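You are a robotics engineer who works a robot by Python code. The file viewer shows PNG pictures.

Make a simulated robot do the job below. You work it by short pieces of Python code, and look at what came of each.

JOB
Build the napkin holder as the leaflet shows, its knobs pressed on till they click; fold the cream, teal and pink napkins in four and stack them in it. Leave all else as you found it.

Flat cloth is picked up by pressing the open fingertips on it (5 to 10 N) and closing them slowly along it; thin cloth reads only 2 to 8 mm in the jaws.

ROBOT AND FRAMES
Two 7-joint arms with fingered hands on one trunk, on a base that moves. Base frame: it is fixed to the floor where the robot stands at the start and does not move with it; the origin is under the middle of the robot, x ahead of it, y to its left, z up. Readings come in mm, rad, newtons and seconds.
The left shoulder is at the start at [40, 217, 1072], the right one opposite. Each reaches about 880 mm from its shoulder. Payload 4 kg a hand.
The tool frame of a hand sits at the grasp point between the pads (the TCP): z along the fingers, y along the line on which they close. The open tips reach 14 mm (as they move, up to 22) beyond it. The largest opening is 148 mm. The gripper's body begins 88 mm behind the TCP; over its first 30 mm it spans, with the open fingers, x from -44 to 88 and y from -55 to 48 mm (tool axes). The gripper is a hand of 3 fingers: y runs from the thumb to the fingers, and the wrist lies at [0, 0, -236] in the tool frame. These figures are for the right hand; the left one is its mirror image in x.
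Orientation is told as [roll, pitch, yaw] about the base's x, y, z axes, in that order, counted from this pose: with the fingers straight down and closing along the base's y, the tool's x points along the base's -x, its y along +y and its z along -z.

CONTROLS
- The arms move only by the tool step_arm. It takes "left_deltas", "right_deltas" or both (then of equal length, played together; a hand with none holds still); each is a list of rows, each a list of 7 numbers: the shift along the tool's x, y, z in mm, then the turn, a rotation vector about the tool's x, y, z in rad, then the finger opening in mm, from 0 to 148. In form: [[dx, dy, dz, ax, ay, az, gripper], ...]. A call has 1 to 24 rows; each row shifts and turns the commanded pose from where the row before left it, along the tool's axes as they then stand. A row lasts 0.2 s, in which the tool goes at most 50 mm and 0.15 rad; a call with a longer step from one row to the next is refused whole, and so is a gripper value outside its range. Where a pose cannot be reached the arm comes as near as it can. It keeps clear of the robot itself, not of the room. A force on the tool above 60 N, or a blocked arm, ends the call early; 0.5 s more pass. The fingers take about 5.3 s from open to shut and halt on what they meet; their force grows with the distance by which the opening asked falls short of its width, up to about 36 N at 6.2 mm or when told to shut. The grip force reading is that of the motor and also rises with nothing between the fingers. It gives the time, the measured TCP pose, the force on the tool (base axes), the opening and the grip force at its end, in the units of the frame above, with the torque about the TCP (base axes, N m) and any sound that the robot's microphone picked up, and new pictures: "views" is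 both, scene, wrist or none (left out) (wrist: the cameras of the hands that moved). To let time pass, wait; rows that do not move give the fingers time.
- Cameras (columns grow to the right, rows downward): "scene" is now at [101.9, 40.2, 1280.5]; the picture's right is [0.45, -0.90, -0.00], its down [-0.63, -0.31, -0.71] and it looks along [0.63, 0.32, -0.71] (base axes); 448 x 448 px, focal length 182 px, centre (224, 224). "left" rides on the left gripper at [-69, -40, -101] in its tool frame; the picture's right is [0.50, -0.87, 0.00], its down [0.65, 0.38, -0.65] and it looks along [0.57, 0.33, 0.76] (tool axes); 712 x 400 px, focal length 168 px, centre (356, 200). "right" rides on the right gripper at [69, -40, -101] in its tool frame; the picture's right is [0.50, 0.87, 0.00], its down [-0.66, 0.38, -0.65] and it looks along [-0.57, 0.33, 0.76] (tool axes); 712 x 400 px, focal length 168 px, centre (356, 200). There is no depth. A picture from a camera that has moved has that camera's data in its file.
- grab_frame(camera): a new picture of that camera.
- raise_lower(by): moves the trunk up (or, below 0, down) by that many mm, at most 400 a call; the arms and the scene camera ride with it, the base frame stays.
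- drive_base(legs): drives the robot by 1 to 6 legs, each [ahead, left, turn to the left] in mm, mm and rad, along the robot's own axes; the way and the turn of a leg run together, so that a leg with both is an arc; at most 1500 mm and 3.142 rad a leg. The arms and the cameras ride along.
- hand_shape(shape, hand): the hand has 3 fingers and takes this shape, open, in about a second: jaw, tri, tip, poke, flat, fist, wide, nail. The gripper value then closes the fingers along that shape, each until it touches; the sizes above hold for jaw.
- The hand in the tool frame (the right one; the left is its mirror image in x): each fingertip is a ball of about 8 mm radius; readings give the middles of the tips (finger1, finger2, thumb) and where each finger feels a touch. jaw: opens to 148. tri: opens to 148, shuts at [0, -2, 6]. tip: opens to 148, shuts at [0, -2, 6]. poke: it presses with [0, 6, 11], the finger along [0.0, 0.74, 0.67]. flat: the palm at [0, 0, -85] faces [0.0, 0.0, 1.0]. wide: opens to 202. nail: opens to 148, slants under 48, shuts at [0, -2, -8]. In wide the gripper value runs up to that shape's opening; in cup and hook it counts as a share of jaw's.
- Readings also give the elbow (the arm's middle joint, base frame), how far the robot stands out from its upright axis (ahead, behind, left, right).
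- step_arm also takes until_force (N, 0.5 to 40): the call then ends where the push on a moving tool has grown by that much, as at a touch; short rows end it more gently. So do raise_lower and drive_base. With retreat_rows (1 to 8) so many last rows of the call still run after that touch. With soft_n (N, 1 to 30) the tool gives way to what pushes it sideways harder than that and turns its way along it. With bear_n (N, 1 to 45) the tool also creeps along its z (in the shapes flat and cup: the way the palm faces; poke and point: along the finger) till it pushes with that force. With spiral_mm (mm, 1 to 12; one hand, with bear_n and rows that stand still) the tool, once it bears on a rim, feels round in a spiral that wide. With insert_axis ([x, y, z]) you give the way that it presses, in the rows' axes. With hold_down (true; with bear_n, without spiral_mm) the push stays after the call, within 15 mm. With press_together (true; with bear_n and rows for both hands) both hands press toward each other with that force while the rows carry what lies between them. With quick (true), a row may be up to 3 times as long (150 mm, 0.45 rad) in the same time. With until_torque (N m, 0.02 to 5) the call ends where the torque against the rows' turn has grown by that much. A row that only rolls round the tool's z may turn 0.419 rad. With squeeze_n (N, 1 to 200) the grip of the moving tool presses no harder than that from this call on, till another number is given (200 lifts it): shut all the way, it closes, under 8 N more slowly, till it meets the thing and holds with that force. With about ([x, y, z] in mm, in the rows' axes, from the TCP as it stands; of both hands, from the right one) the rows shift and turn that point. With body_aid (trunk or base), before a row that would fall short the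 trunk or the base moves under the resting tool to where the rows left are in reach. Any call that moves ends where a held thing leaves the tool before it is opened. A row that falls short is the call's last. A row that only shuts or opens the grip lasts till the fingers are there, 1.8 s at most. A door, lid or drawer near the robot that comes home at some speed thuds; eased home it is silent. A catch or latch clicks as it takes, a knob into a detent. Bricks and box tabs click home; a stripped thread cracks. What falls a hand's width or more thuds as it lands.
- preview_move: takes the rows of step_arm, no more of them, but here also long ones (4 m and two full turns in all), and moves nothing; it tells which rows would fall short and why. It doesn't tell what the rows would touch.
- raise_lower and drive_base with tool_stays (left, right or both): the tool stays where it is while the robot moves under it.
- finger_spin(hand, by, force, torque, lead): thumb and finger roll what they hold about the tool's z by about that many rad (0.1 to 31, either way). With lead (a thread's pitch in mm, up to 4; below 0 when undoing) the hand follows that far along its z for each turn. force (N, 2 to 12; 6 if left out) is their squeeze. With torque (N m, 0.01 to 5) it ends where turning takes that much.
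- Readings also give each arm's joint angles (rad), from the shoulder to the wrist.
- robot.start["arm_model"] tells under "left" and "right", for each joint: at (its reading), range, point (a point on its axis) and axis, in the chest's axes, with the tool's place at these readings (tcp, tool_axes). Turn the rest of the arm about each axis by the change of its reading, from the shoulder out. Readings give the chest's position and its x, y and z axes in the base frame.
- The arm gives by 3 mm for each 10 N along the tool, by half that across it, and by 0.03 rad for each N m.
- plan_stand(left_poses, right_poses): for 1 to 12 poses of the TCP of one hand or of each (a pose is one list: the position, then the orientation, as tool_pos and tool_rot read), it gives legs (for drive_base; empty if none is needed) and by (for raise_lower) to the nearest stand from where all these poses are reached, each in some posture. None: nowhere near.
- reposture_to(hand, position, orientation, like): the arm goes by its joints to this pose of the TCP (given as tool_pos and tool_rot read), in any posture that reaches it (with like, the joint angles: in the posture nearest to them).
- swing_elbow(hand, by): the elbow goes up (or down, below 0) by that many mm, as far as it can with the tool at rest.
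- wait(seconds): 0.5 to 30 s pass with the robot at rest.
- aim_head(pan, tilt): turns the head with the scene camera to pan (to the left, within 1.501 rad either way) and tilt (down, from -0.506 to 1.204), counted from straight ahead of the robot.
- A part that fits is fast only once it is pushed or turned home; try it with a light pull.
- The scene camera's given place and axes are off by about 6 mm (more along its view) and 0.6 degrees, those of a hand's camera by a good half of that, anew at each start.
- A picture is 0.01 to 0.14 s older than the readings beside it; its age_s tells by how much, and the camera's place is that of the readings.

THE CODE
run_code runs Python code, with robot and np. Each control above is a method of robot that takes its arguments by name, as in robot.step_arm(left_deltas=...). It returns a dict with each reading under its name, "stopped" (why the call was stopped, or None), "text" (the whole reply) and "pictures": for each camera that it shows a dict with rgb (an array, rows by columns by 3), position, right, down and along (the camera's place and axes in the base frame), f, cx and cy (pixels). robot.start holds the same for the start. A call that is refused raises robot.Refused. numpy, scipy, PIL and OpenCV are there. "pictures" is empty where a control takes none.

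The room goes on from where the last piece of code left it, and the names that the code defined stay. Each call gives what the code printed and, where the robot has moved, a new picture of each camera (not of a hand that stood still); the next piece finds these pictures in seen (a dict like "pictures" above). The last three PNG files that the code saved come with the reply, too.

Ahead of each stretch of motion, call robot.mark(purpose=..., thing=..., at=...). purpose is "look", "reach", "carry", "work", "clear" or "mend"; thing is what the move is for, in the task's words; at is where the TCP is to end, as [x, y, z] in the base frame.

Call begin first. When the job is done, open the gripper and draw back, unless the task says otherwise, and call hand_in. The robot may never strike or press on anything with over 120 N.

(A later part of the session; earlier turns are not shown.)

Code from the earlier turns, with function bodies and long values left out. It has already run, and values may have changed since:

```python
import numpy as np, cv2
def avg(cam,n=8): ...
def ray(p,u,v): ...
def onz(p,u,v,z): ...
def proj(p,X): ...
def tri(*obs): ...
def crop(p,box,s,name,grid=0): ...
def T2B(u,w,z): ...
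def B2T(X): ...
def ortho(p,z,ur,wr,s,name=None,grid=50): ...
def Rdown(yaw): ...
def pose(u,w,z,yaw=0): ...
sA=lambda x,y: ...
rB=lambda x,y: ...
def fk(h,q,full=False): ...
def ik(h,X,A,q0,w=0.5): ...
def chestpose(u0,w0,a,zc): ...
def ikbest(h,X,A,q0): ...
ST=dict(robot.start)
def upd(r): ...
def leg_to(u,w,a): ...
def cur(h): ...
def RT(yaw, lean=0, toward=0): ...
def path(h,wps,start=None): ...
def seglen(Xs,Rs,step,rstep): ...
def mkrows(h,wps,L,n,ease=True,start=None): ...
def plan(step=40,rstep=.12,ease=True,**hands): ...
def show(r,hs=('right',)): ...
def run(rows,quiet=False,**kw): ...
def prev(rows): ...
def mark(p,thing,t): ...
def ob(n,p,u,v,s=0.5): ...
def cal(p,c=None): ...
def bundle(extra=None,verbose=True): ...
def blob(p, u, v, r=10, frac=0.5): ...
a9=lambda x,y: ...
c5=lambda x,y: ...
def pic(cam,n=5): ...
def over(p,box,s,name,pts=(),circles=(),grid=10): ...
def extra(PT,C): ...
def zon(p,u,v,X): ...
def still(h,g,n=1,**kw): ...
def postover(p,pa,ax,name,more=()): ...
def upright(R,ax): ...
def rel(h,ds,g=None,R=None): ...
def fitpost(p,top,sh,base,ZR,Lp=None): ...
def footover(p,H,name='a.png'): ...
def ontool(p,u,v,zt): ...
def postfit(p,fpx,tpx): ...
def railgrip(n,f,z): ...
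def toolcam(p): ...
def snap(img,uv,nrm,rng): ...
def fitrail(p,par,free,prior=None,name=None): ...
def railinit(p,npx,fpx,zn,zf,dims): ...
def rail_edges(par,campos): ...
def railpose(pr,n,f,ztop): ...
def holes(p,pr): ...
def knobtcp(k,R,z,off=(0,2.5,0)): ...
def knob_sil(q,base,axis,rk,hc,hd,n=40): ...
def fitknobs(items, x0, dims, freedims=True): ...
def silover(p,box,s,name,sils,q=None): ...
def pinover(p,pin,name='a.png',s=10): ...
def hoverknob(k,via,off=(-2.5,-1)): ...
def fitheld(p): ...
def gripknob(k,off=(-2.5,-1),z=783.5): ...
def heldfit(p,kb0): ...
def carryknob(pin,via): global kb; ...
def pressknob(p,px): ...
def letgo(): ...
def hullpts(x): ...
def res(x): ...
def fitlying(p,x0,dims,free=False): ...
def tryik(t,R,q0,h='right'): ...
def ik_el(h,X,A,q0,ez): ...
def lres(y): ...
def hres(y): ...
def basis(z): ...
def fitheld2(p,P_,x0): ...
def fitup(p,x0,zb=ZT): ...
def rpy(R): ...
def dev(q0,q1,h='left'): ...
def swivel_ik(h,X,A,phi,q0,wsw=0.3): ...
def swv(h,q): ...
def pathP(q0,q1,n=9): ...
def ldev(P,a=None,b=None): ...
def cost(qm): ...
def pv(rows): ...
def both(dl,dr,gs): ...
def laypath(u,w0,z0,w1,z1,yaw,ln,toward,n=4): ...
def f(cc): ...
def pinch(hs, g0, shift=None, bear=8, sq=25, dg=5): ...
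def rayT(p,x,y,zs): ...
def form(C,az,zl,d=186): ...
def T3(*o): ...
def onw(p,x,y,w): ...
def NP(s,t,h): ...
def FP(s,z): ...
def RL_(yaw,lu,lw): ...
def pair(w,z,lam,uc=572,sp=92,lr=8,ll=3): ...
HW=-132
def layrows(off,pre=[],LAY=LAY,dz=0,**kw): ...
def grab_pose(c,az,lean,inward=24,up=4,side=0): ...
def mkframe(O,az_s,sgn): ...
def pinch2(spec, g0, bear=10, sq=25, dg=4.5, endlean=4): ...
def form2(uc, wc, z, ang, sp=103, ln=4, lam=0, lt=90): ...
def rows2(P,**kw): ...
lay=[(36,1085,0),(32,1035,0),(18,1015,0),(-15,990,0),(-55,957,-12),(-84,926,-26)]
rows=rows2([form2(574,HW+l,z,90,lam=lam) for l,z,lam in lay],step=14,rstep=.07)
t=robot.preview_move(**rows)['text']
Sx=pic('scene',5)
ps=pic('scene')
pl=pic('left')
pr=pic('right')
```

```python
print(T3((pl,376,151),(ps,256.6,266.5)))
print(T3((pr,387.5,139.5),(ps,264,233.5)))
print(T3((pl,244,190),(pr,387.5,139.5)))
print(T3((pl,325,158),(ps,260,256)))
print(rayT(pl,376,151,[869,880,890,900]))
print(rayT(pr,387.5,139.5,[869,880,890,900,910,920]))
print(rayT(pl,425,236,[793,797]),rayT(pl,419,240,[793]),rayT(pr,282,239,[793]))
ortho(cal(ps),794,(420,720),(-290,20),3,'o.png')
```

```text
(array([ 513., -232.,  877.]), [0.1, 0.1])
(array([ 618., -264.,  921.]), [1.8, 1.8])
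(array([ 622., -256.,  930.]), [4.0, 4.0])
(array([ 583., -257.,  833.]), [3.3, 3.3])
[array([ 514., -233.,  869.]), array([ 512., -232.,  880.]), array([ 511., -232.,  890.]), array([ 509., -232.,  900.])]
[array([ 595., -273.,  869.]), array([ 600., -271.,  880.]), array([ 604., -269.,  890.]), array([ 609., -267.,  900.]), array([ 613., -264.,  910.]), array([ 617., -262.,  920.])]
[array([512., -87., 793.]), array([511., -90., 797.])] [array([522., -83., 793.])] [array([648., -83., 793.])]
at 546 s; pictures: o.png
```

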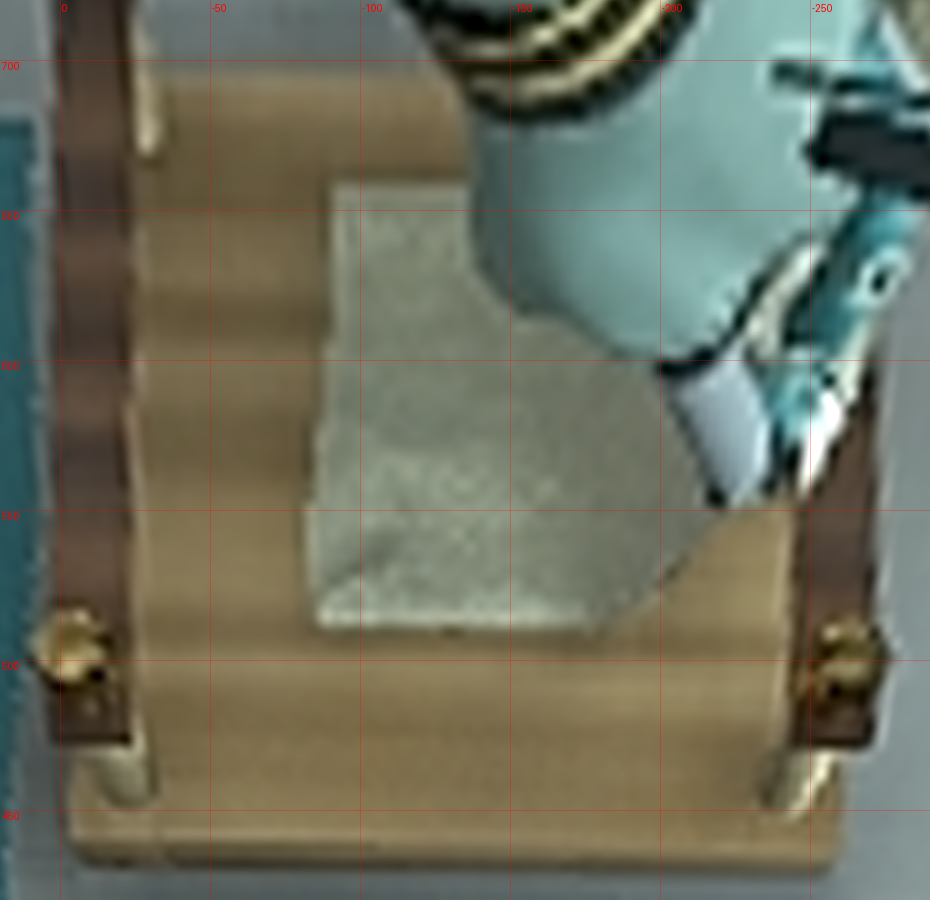

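```python
mark('work','cream napkin',(625,-231,900))
rows=plan(right=[((625,-226,918),None,0),((625,-232,900),None,0)],left=[((523,-227,918),None,0),((523,-234,900),None,0)],step=12)
r=run(rows,quiet=True)
mark('clear','cream napkin',(625,-232,965))
r=run(both((0,0,0),(0,0,0),[30]),quiet=True)
rows=plan(right=[((628,-236,925),None,30),((632,-238,965),None,30)],left=[((520,-238,925),None,30),((514,-238,965),None,30)],step=20)
r=run(rows)
ps=pic('scene');pl=pic('left');pr=pic('right')
crop(ps,(190,200,300,310),9,'s.png',10)
crop(pl,(200,60,520,300),4,'l.png',20)
crop(pr,(200,60,520,300),4,'r.png',20)
```

```text
right T [ 632.21 -238.17  964.8 ] rpy [ 4.13 26.01 91.02] F [-0.57 -1.06  1.9 ] M [0.33, 0.03, 0.02] gap 30.4 gf 0.0 q [1.735, 0.133, -2.0, 1.374, -2.115, 2.033, 0.499]
left T [ 514.25 -238.55  964.9 ] rpy [  4.53 -26.01 -91.01] F [-0.32 -0.73  1.8 ] M [0.2, 0.06, -0.03] gap 30.1 gf 0.0 q [1.349, 0.225, -1.459, 1.962, 1.691, -1.508, 2.161]
t 550.5 stopped None ["left joints allow a turn about the tool's z of: [5.236, -0.873]", "right joints allow a turn about the tool's z of: [2.793, -3.491]"]
at 550 s; pictures: scene, right, left, s.png, l.png, r.png
```

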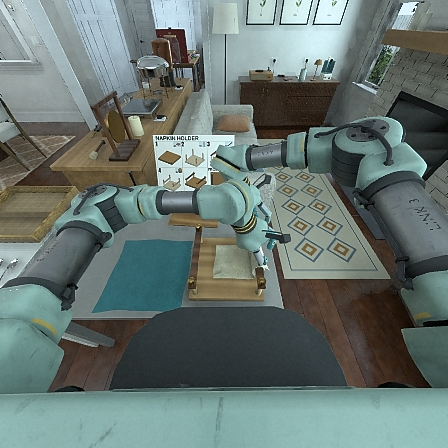

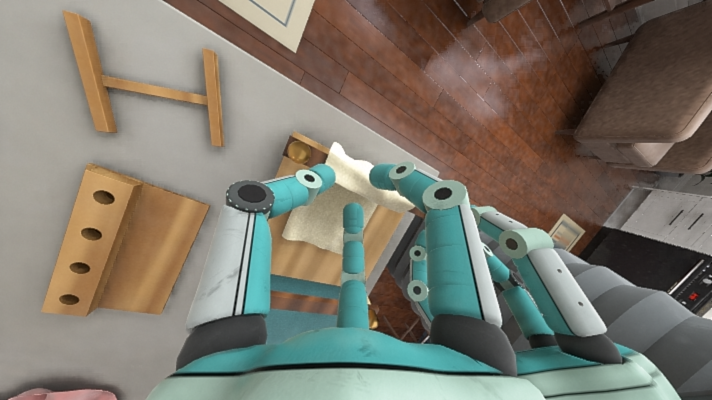

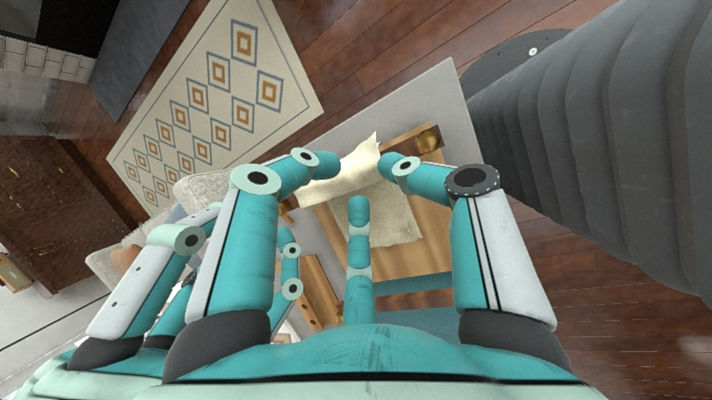

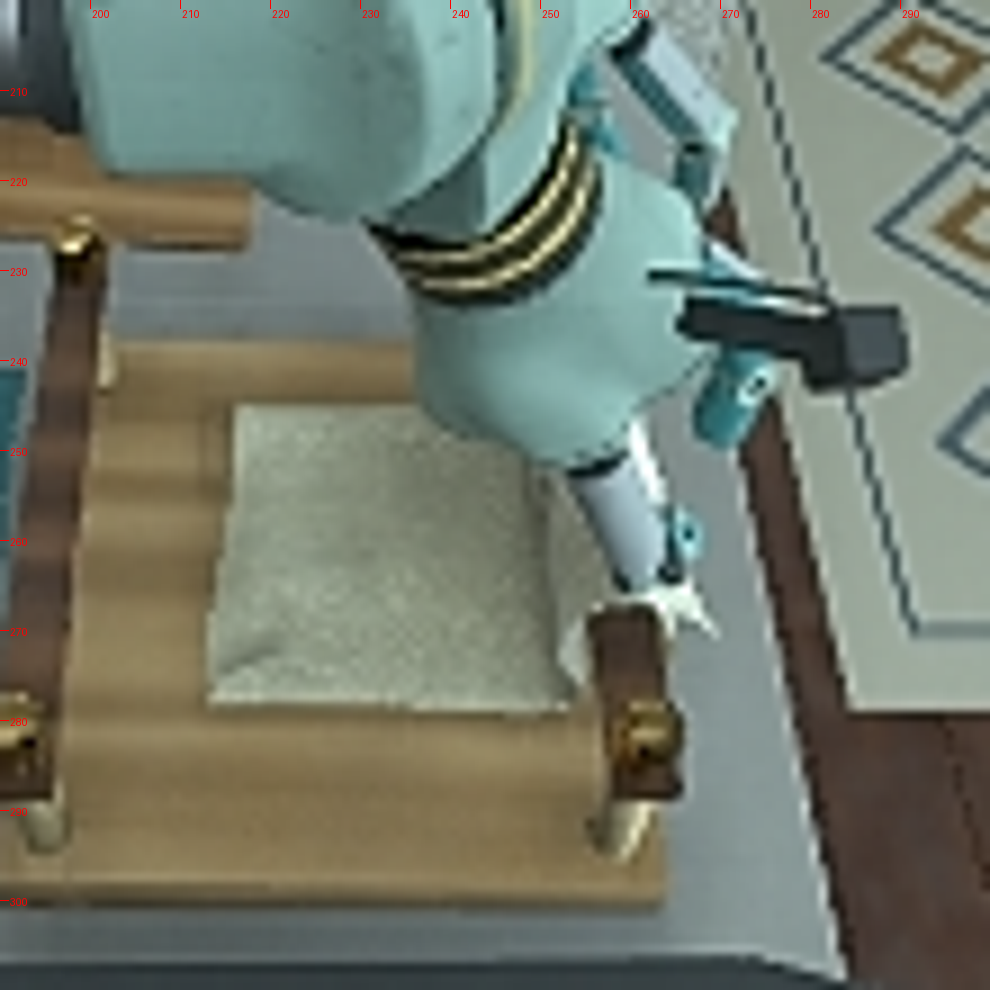

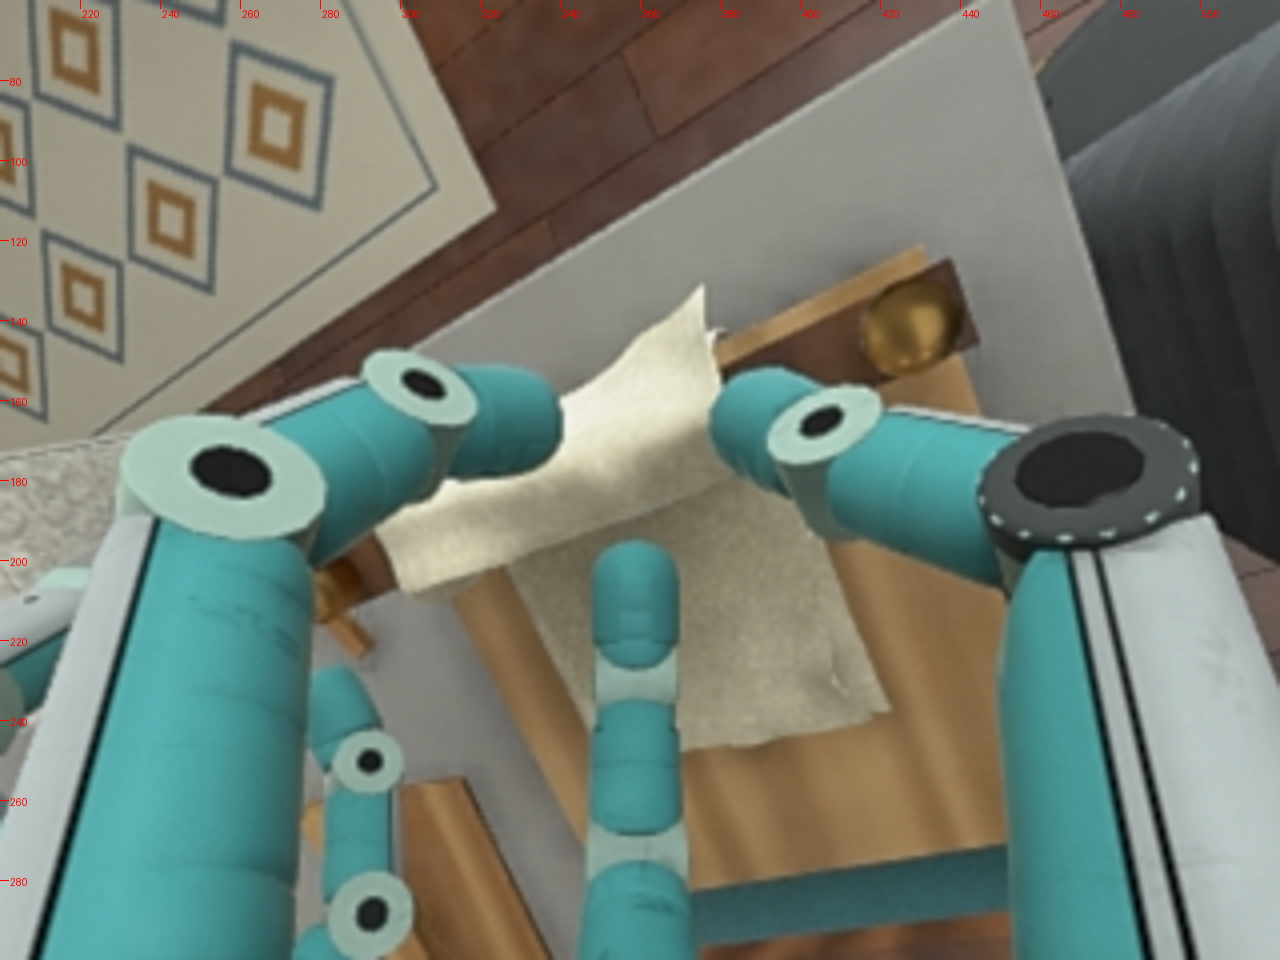

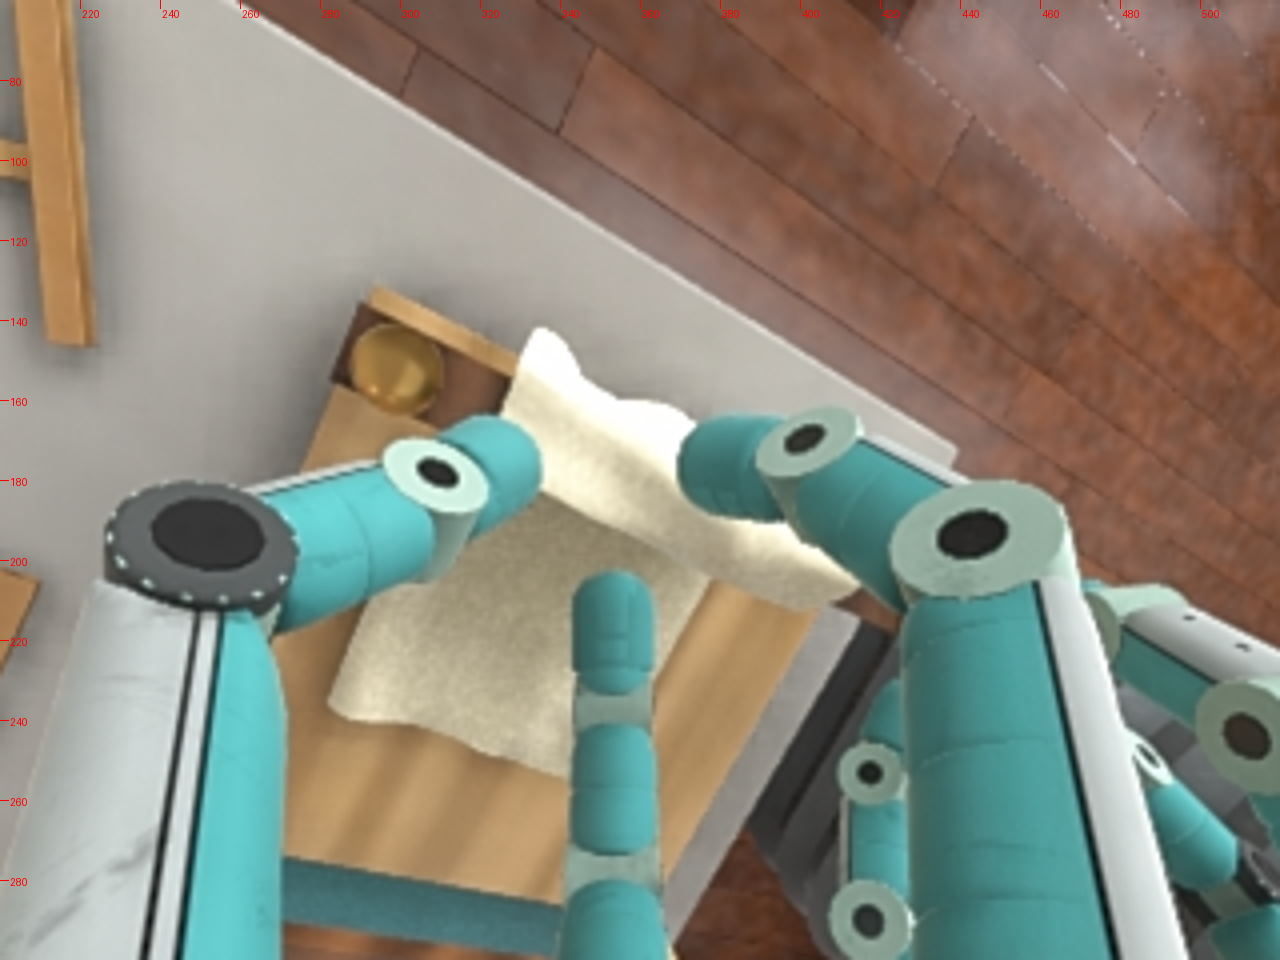

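```python
print(T3((pl,375.7,131),(ps,269.5,270.5)))
print('near under',rayT(pl,381,143,[850,860,870]))
print('far corner',rayT(pr,335,141.5,[850,860,870,880]))
print('edge',rayT(pr,352,159,[850,860,870,880]),rayT(pr,366,160.5,[860,870,880]))
print('edge L',rayT(pl,345,155,[850,860,870,880]),rayT(pl,310,179.5,[860,870,880]))
a=ortho(cal(pl),872,(460,700),(-320,-160),4,'l.png',20)
a=ortho(cal(pr),872,(460,700),(-320,-160),4,'r.png',20)
print(ST['right_joints'] if 'right_joints' in ST else [k for k in ST.keys()])
```

```text
(array([ 505., -277.,  864.]), [0.2, 0.2])
near under [array([ 507., -263.,  850.]), array([ 505., -262.,  860.]), array([ 504., -262.,  870.])]
far corner [array([ 643., -273.,  850.]), array([ 645., -272.,  860.]), array([ 646., -271.,  870.]), array([ 648., -271.,  880.])]
edge [array([ 613., -262.,  850.]), array([ 615., -262.,  860.]), array([ 618., -262.,  870.]), array([ 621., -262.,  880.])] [array([ 597., -269.,  860.]), array([ 600., -268.,  870.]), array([ 604., -268.,  880.])]
edge L [array([ 558., -270.,  850.]), array([ 554., -269.,  860.]), array([ 550., -269.,  870.]), array([ 547., -268.,  880.])] [array([ 621., -262.,  860.]), array([ 614., -261.,  870.]), array([ 607., -261.,  880.])]
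['stopped', 'text', 'clock', 'left_tool_pos', 'left_tool_rot', 'left_contact_force', 'left_moment', 'left_finger_gap', 'left_finger_force', 'left_shape', 'left_fingertips', 'left_joint angles', 'left_elbow', 'right_tool_pos', 'right_tool_rot', 'right_contact_force', 'right_moment', 'right_finger_gap', 'right_finger_force', 'right_shape', 'right_fingertips', 'right_joint angles', 'right_elbow', 'trunk travel left (down, up)', 'robot x, y, heading', 'stands out', 'chest position', 'chest axes', 'head pan, tilt', 'pictures', 'arm_model', "right joints allow a turn about the tool's z of", 'left_mean force', 'right_mean force', 'right_touch', 'stopped in row 5 (right hand)', 'the right tool went since the first touch', 'stopped in row 4 (right hand)', 'stopped in row 8 (right hand)', 'stopped in row 9 (right hand)', 'stopped in row 6 (right hand)', 'stopped in row 11 (right hand)', 'heard', 'stopped in row 12 (right hand)', 'stopped in row 3 (right hand)', "left joints allow a turn about the tool's z of", 'stopped in row 2 (left hand)', 'stopped in row 3 (left hand)', 'left_touch', 'right hand out of reach, approached as far as the arm can']
at 550 s; pictures: l.png, r.png
```

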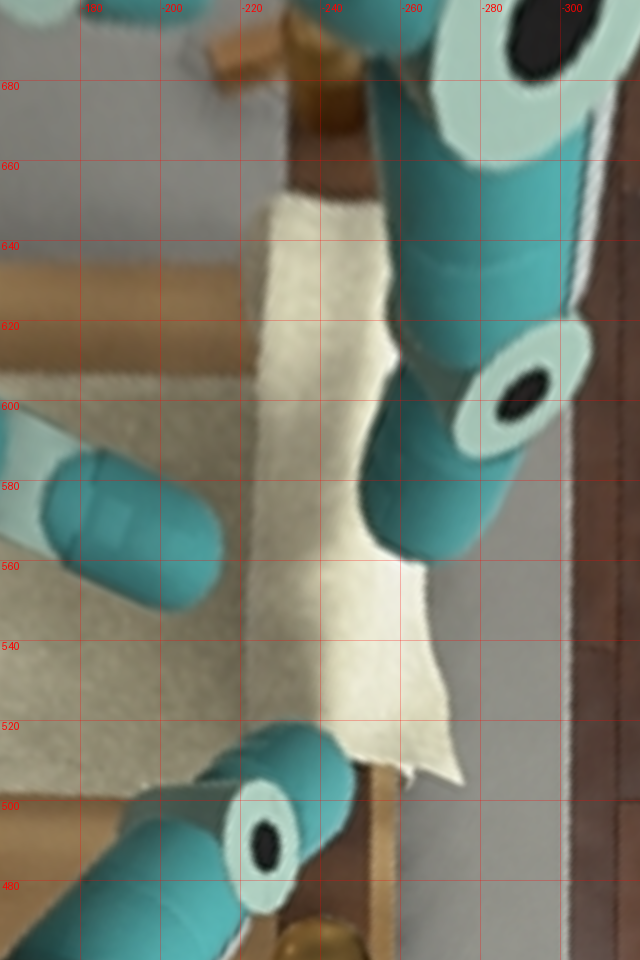

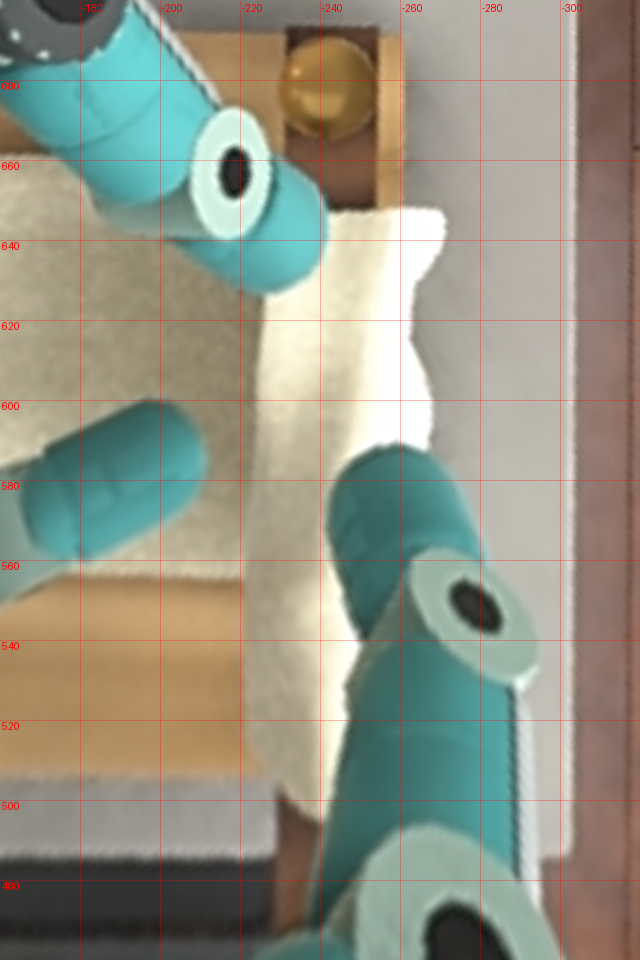

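```python
rows=plan(left=[((505,-150,985),RL_(255,0,-20),30),((495,0,985),RL_(220,0,-15),50),((490,110,965),RL_(190,0,-12),58)],
          right=[((630,-262,972),RL_(80,0,-12),40),((600,-290,950),RL_(40,0,18),40),((578,-285,915),RL_(0,0,45),40)],step=40)
print(len(rows['left_deltas']));pv(rows)
```

```text
17
every row is in reach
at 550 s; pictures: scene
```

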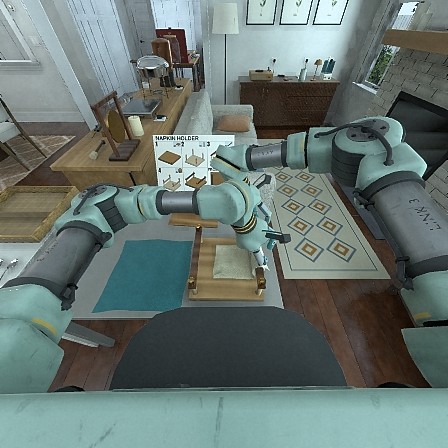

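```python
mark('reach','cream napkin',(578,-285,915))
r=run(rows)
ps=pic('scene');pl=pic('left');pr2=pic('right')
crop(ps,(190,200,300,310),9,'s.png',10)
crop(pl,(200,40,520,280),4,'l.png',20)
crop(pr2,(220,100,500,310),5,'r.png',20)
```

```text
left T [490.52 110.48 965.7 ] rpy [  11.69   -2.12 -170.19] F [-0.2  -1.98  1.6 ] M [0.34, 0.11, -0.01] gap 57.3 gf 0.0 q [1.22, 1.061, -1.213, 2.225, 2.136, -1.845, 0.314]
right T [ 577.35 -285.36  915.4 ] rpy [44.81  0.11 -0.2 ] F [ 0.71  0.13 -0.3 ] M [0.01, 0.11, 0.13] gap 39.7 gf 0.0 q [0.915, 0.922, -1.059, 1.768, -1.693, 1.297, 1.81]
t 554.4 stopped None ["left joints allow a turn about the tool's z of: [3.84, -2.793]", "right joints allow a turn about the tool's z of: [1.222, -4.712]"]
at 554 s; pictures: scene, right, left, s.png, l.png, r.png
```

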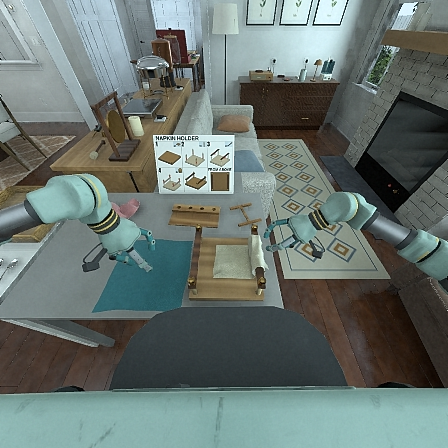

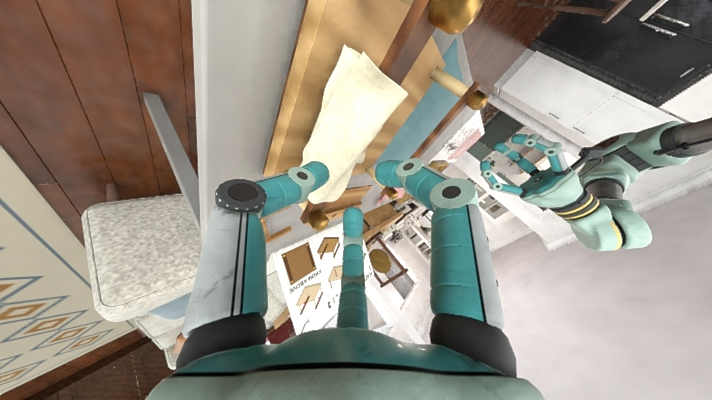

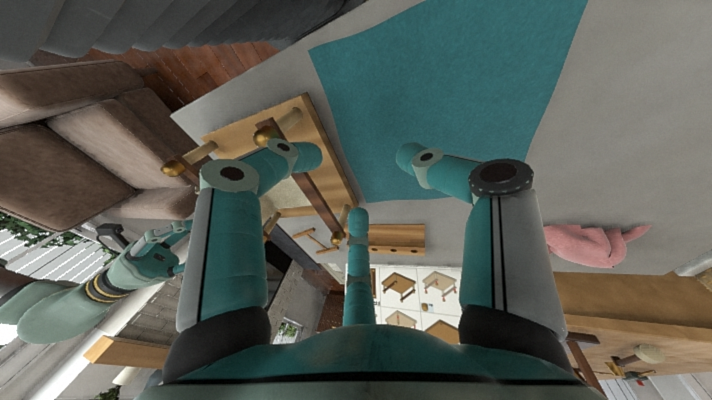

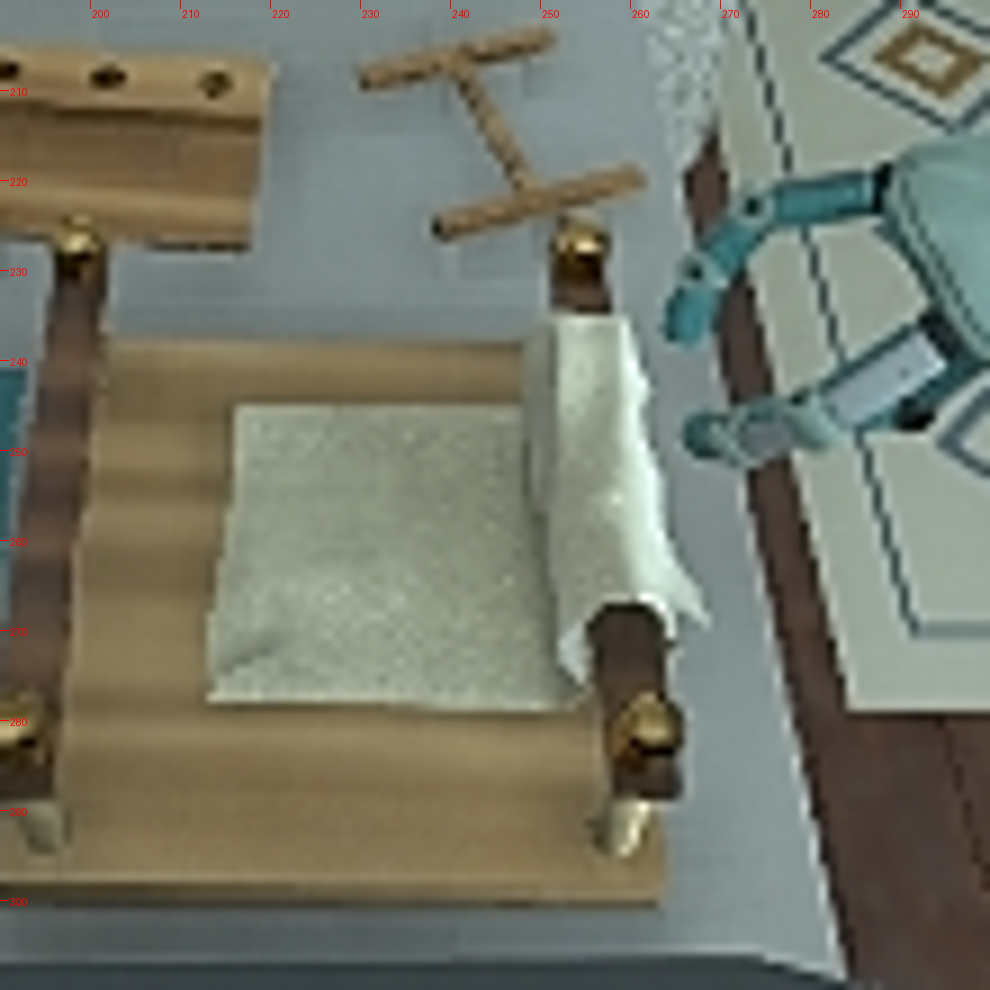

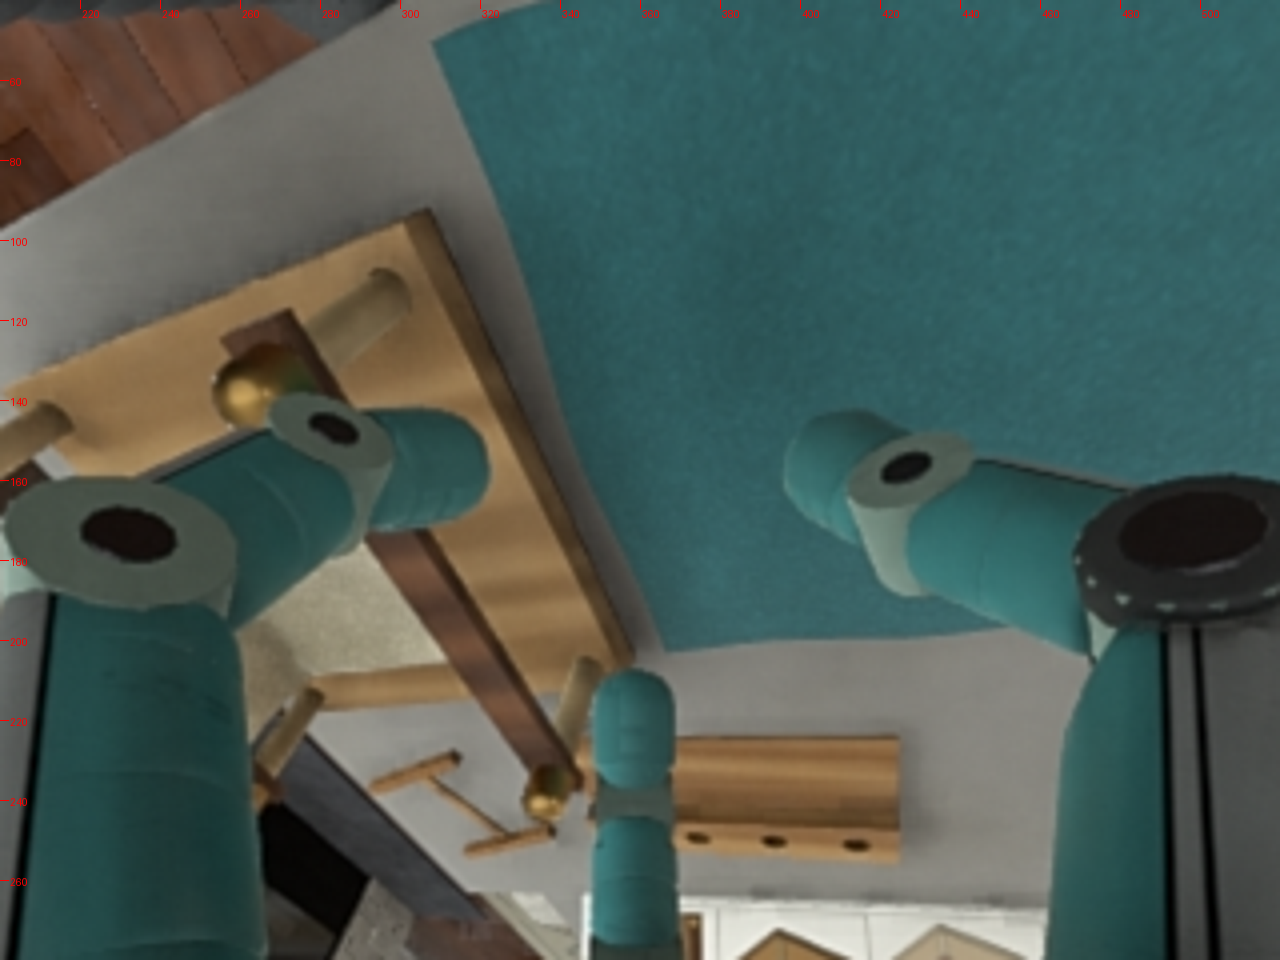

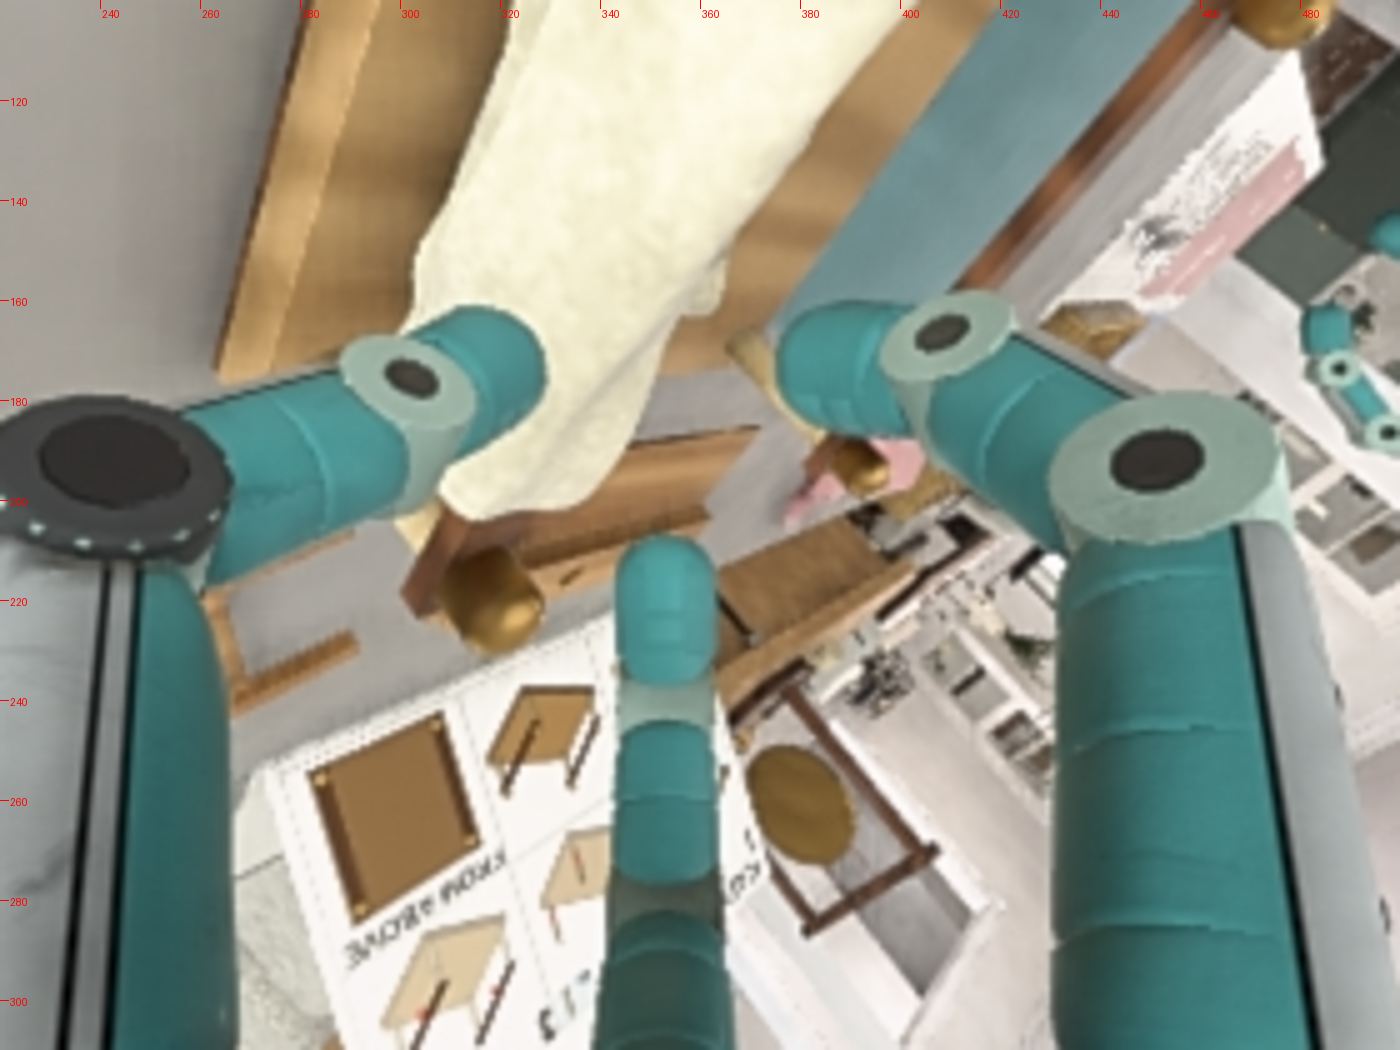

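```python
q=dict(pr2);q['rgb']=np.clip((pr2['rgb'].astype(float)-150)*2.3,0,255)
crop(q,(270,20,440,220),6,'r.png',10)
crop(pr2,(270,20,440,220),6,'r2.png',10)
```

```text
at 554 s; pictures: r.png, r2.png
```

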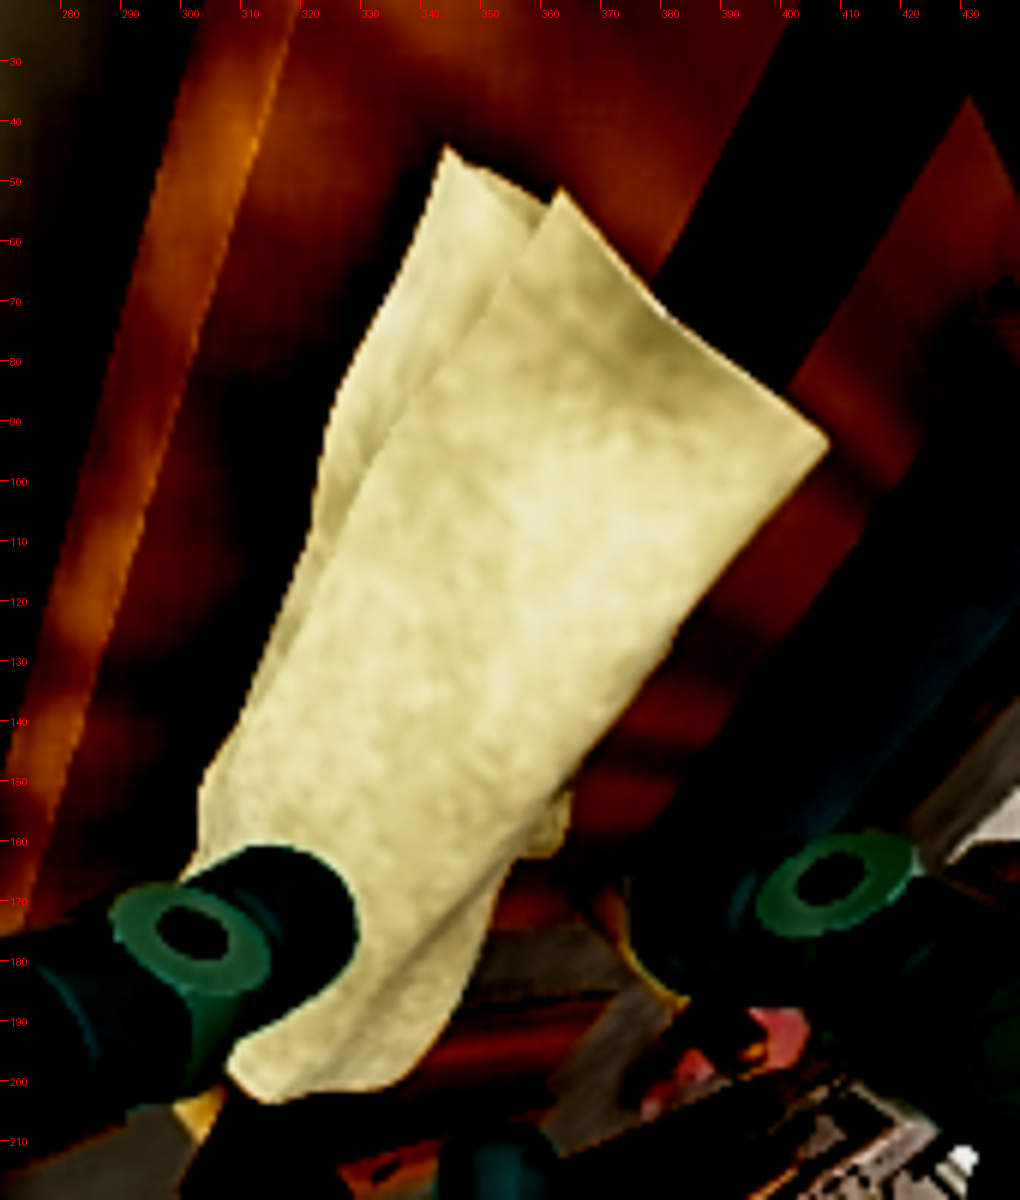

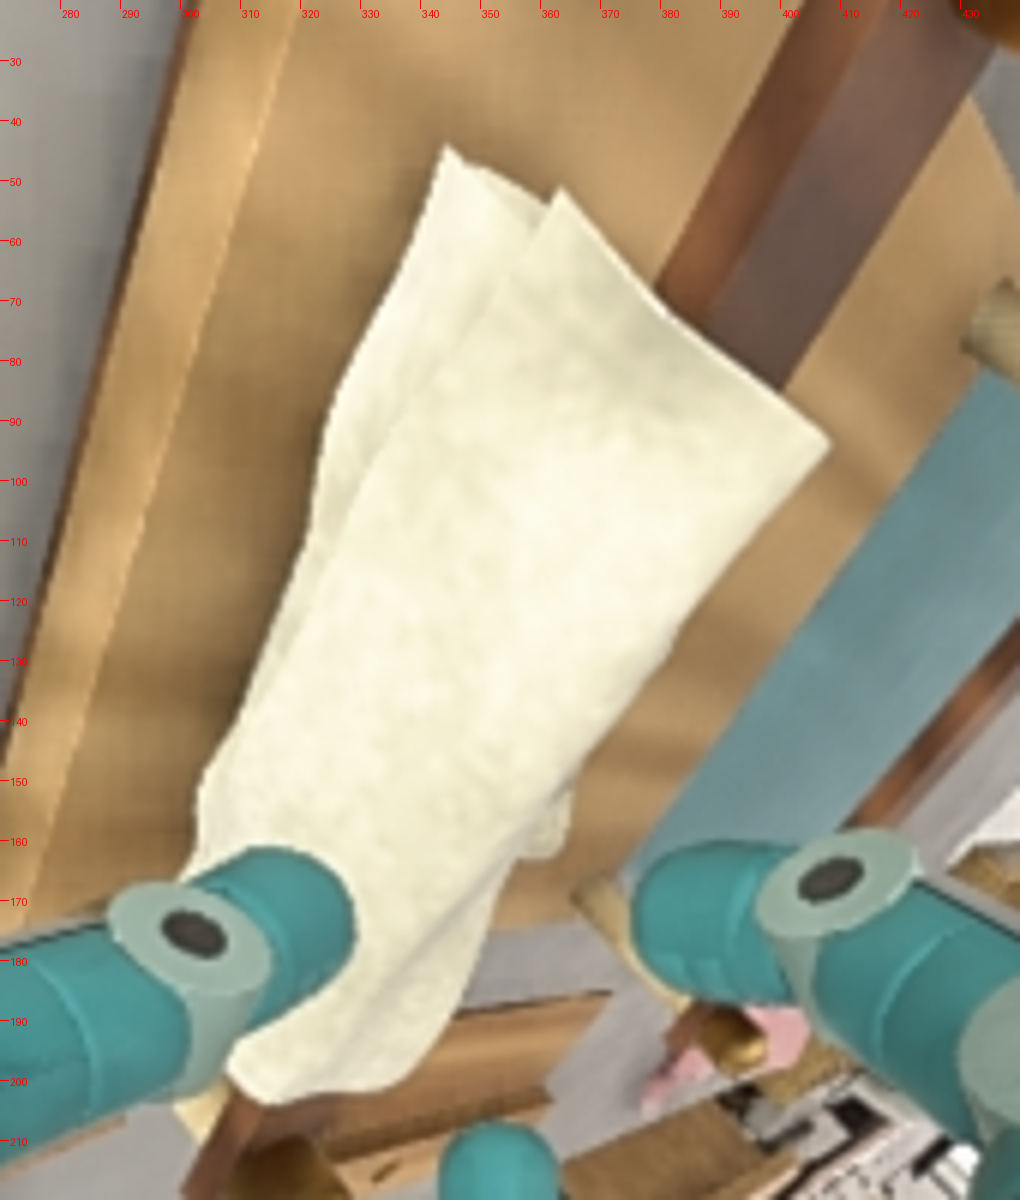

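```python
print('top corner',T3((pr2,363.5,51),(ps,268.8,269.7)))
for name,(x,y) in dict(undc=(344.5,44),e1=(326,86),e2=(321.5,110),e3=(311,137),e4=(303,152),t1=(340,85),t2=(328,103),far=(308,197),top=(408,93.5),top2=(375,133)).items():
    print(name,[np.round(onw(pr2,x,y,w)) for w in (-258,-264,-270)])
```

```text
top corner (array([ 507., -276.,  860.]), [2.4, 2.4])
undc [array([ 508., -258.,  819.]), array([ 508., -264.,  826.]), array([ 508., -270.,  832.])]
e1 [array([ 542., -258.,  816.]), array([ 540., -264.,  823.]), array([ 538., -270.,  830.])]
e2 [array([ 562., -258.,  822.]), array([ 559., -264.,  829.]), array([ 556., -270.,  835.])]
e3 [array([ 592., -258.,  822.]), array([ 588., -264.,  829.]), array([ 584., -270.,  835.])]
e4 [array([ 615., -258.,  819.]), array([ 610., -264.,  826.]), array([ 604., -270.,  832.])]
t1 [array([ 533., -258.,  832.]), array([ 532., -264.,  838.]), array([ 531., -270.,  844.])]
t2 [array([ 552., -258.,  826.]), array([ 550., -264.,  833.]), array([ 548., -270.,  839.])]
far [array([ 655., -258.,  855.]), array([ 648., -264.,  860.]), array([ 641., -270.,  865.])]
top [array([ 508., -258.,  893.]), array([ 508., -264.,  896.]), array([ 508., -270.,  899.])]
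top2 [array([ 542., -258.,  887.]), array([ 541., -264.,  891.]), array([ 539., -270.,  894.])]
at 554 s; pictures: none, as the robot has not moved
```

```python
def tcp_from_thumb(u,w,z,lean,g):
    l=np.radians(lean);zt=np.array([np.sin(l),-np.cos(l)]);yt=np.array([np.cos(l),np.sin(l)])
    p=np.array([w,z])-(-(8+74*g/148))*yt-6*zt
    return (u,p[0],p[1])
def fingers_at(t,lean,g):
    l=np.radians(lean);zt=np.array([np.sin(l),-np.cos(l)]);yt=np.array([np.cos(l),np.sin(l)])
    return (np.array(t[1:])+(4+37*g/148)*yt+6*zt).round()
A=tcp_from_thumb(578,-288,809,78,100);B=tcp_from_thumb(578,-244,809,78,100)
print(A,fingers_at(A,78,100),B,fingers_at(B,78,100))
rows=plan(right=[((578,-296,900),RL_(0,0,62),100),(A,RL_(0,0,78),100)],step=6,rstep=.055)
print(len(rows['right_deltas']));pv(rows)
print(ST['right_fingertips'],ST['right_finger_gap'])
```

```text
(578, np.float64(-281.81000753697276), np.float64(866.9800309874672)) [-270.  894.] (578, np.float64(-237.8100075369728), np.float64(866.9800309874672)) [-226.  894.]
12
every row is in reach
[[23.8, 14.4, 6.1], [-23.5, 13.9, 5.1], [0.5, -27.8, 6.1]] 39.7
at 554 s; pictures: scene
```

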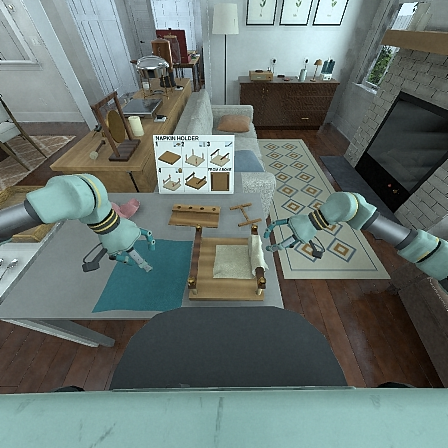

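```python
mark('reach','cream napkin',B)
r=run(rows,until_force=6)
print(ST['right_fingertips'],B2T(ST['right_elbow']))
ps=pic('scene');pr3=pic('right')
crop(ps,(210,200,320,310),9,'s.png',10)
crop(pr3,(200,20,520,280),4,'r.png',20)
X,R=cur('right');print([B2T(X+R@np.array(t)).round() for t in ST['right_fingertips']])
```

```text
right T [ 578.01 -281.07  866.1 ] rpy [78.32  0.11  0.09] F [0.8  0.09 0.4 ] M [-0.04, 0.06, 0.21] gap 97.9 gf 0.0 q [0.574, 0.764, -0.843, 1.297, -1.148, 1.405, 0.993]
t 557.4 stopped None ["right joints allow a turn about the tool's z of: [2.094, -4.014]"]
[[50.4, 29.1, 7.0], [-49.6, 28.9, 5.7], [-0.1, -56.8, 6.0]] [ 316.51 -580.44  999.  ]
[array([ 528., -268.,  893.]), array([ 628., -270.,  893.]), array([ 578., -287.,  809.])]
at 557 s; pictures: scene, right, s.png, r.png
```

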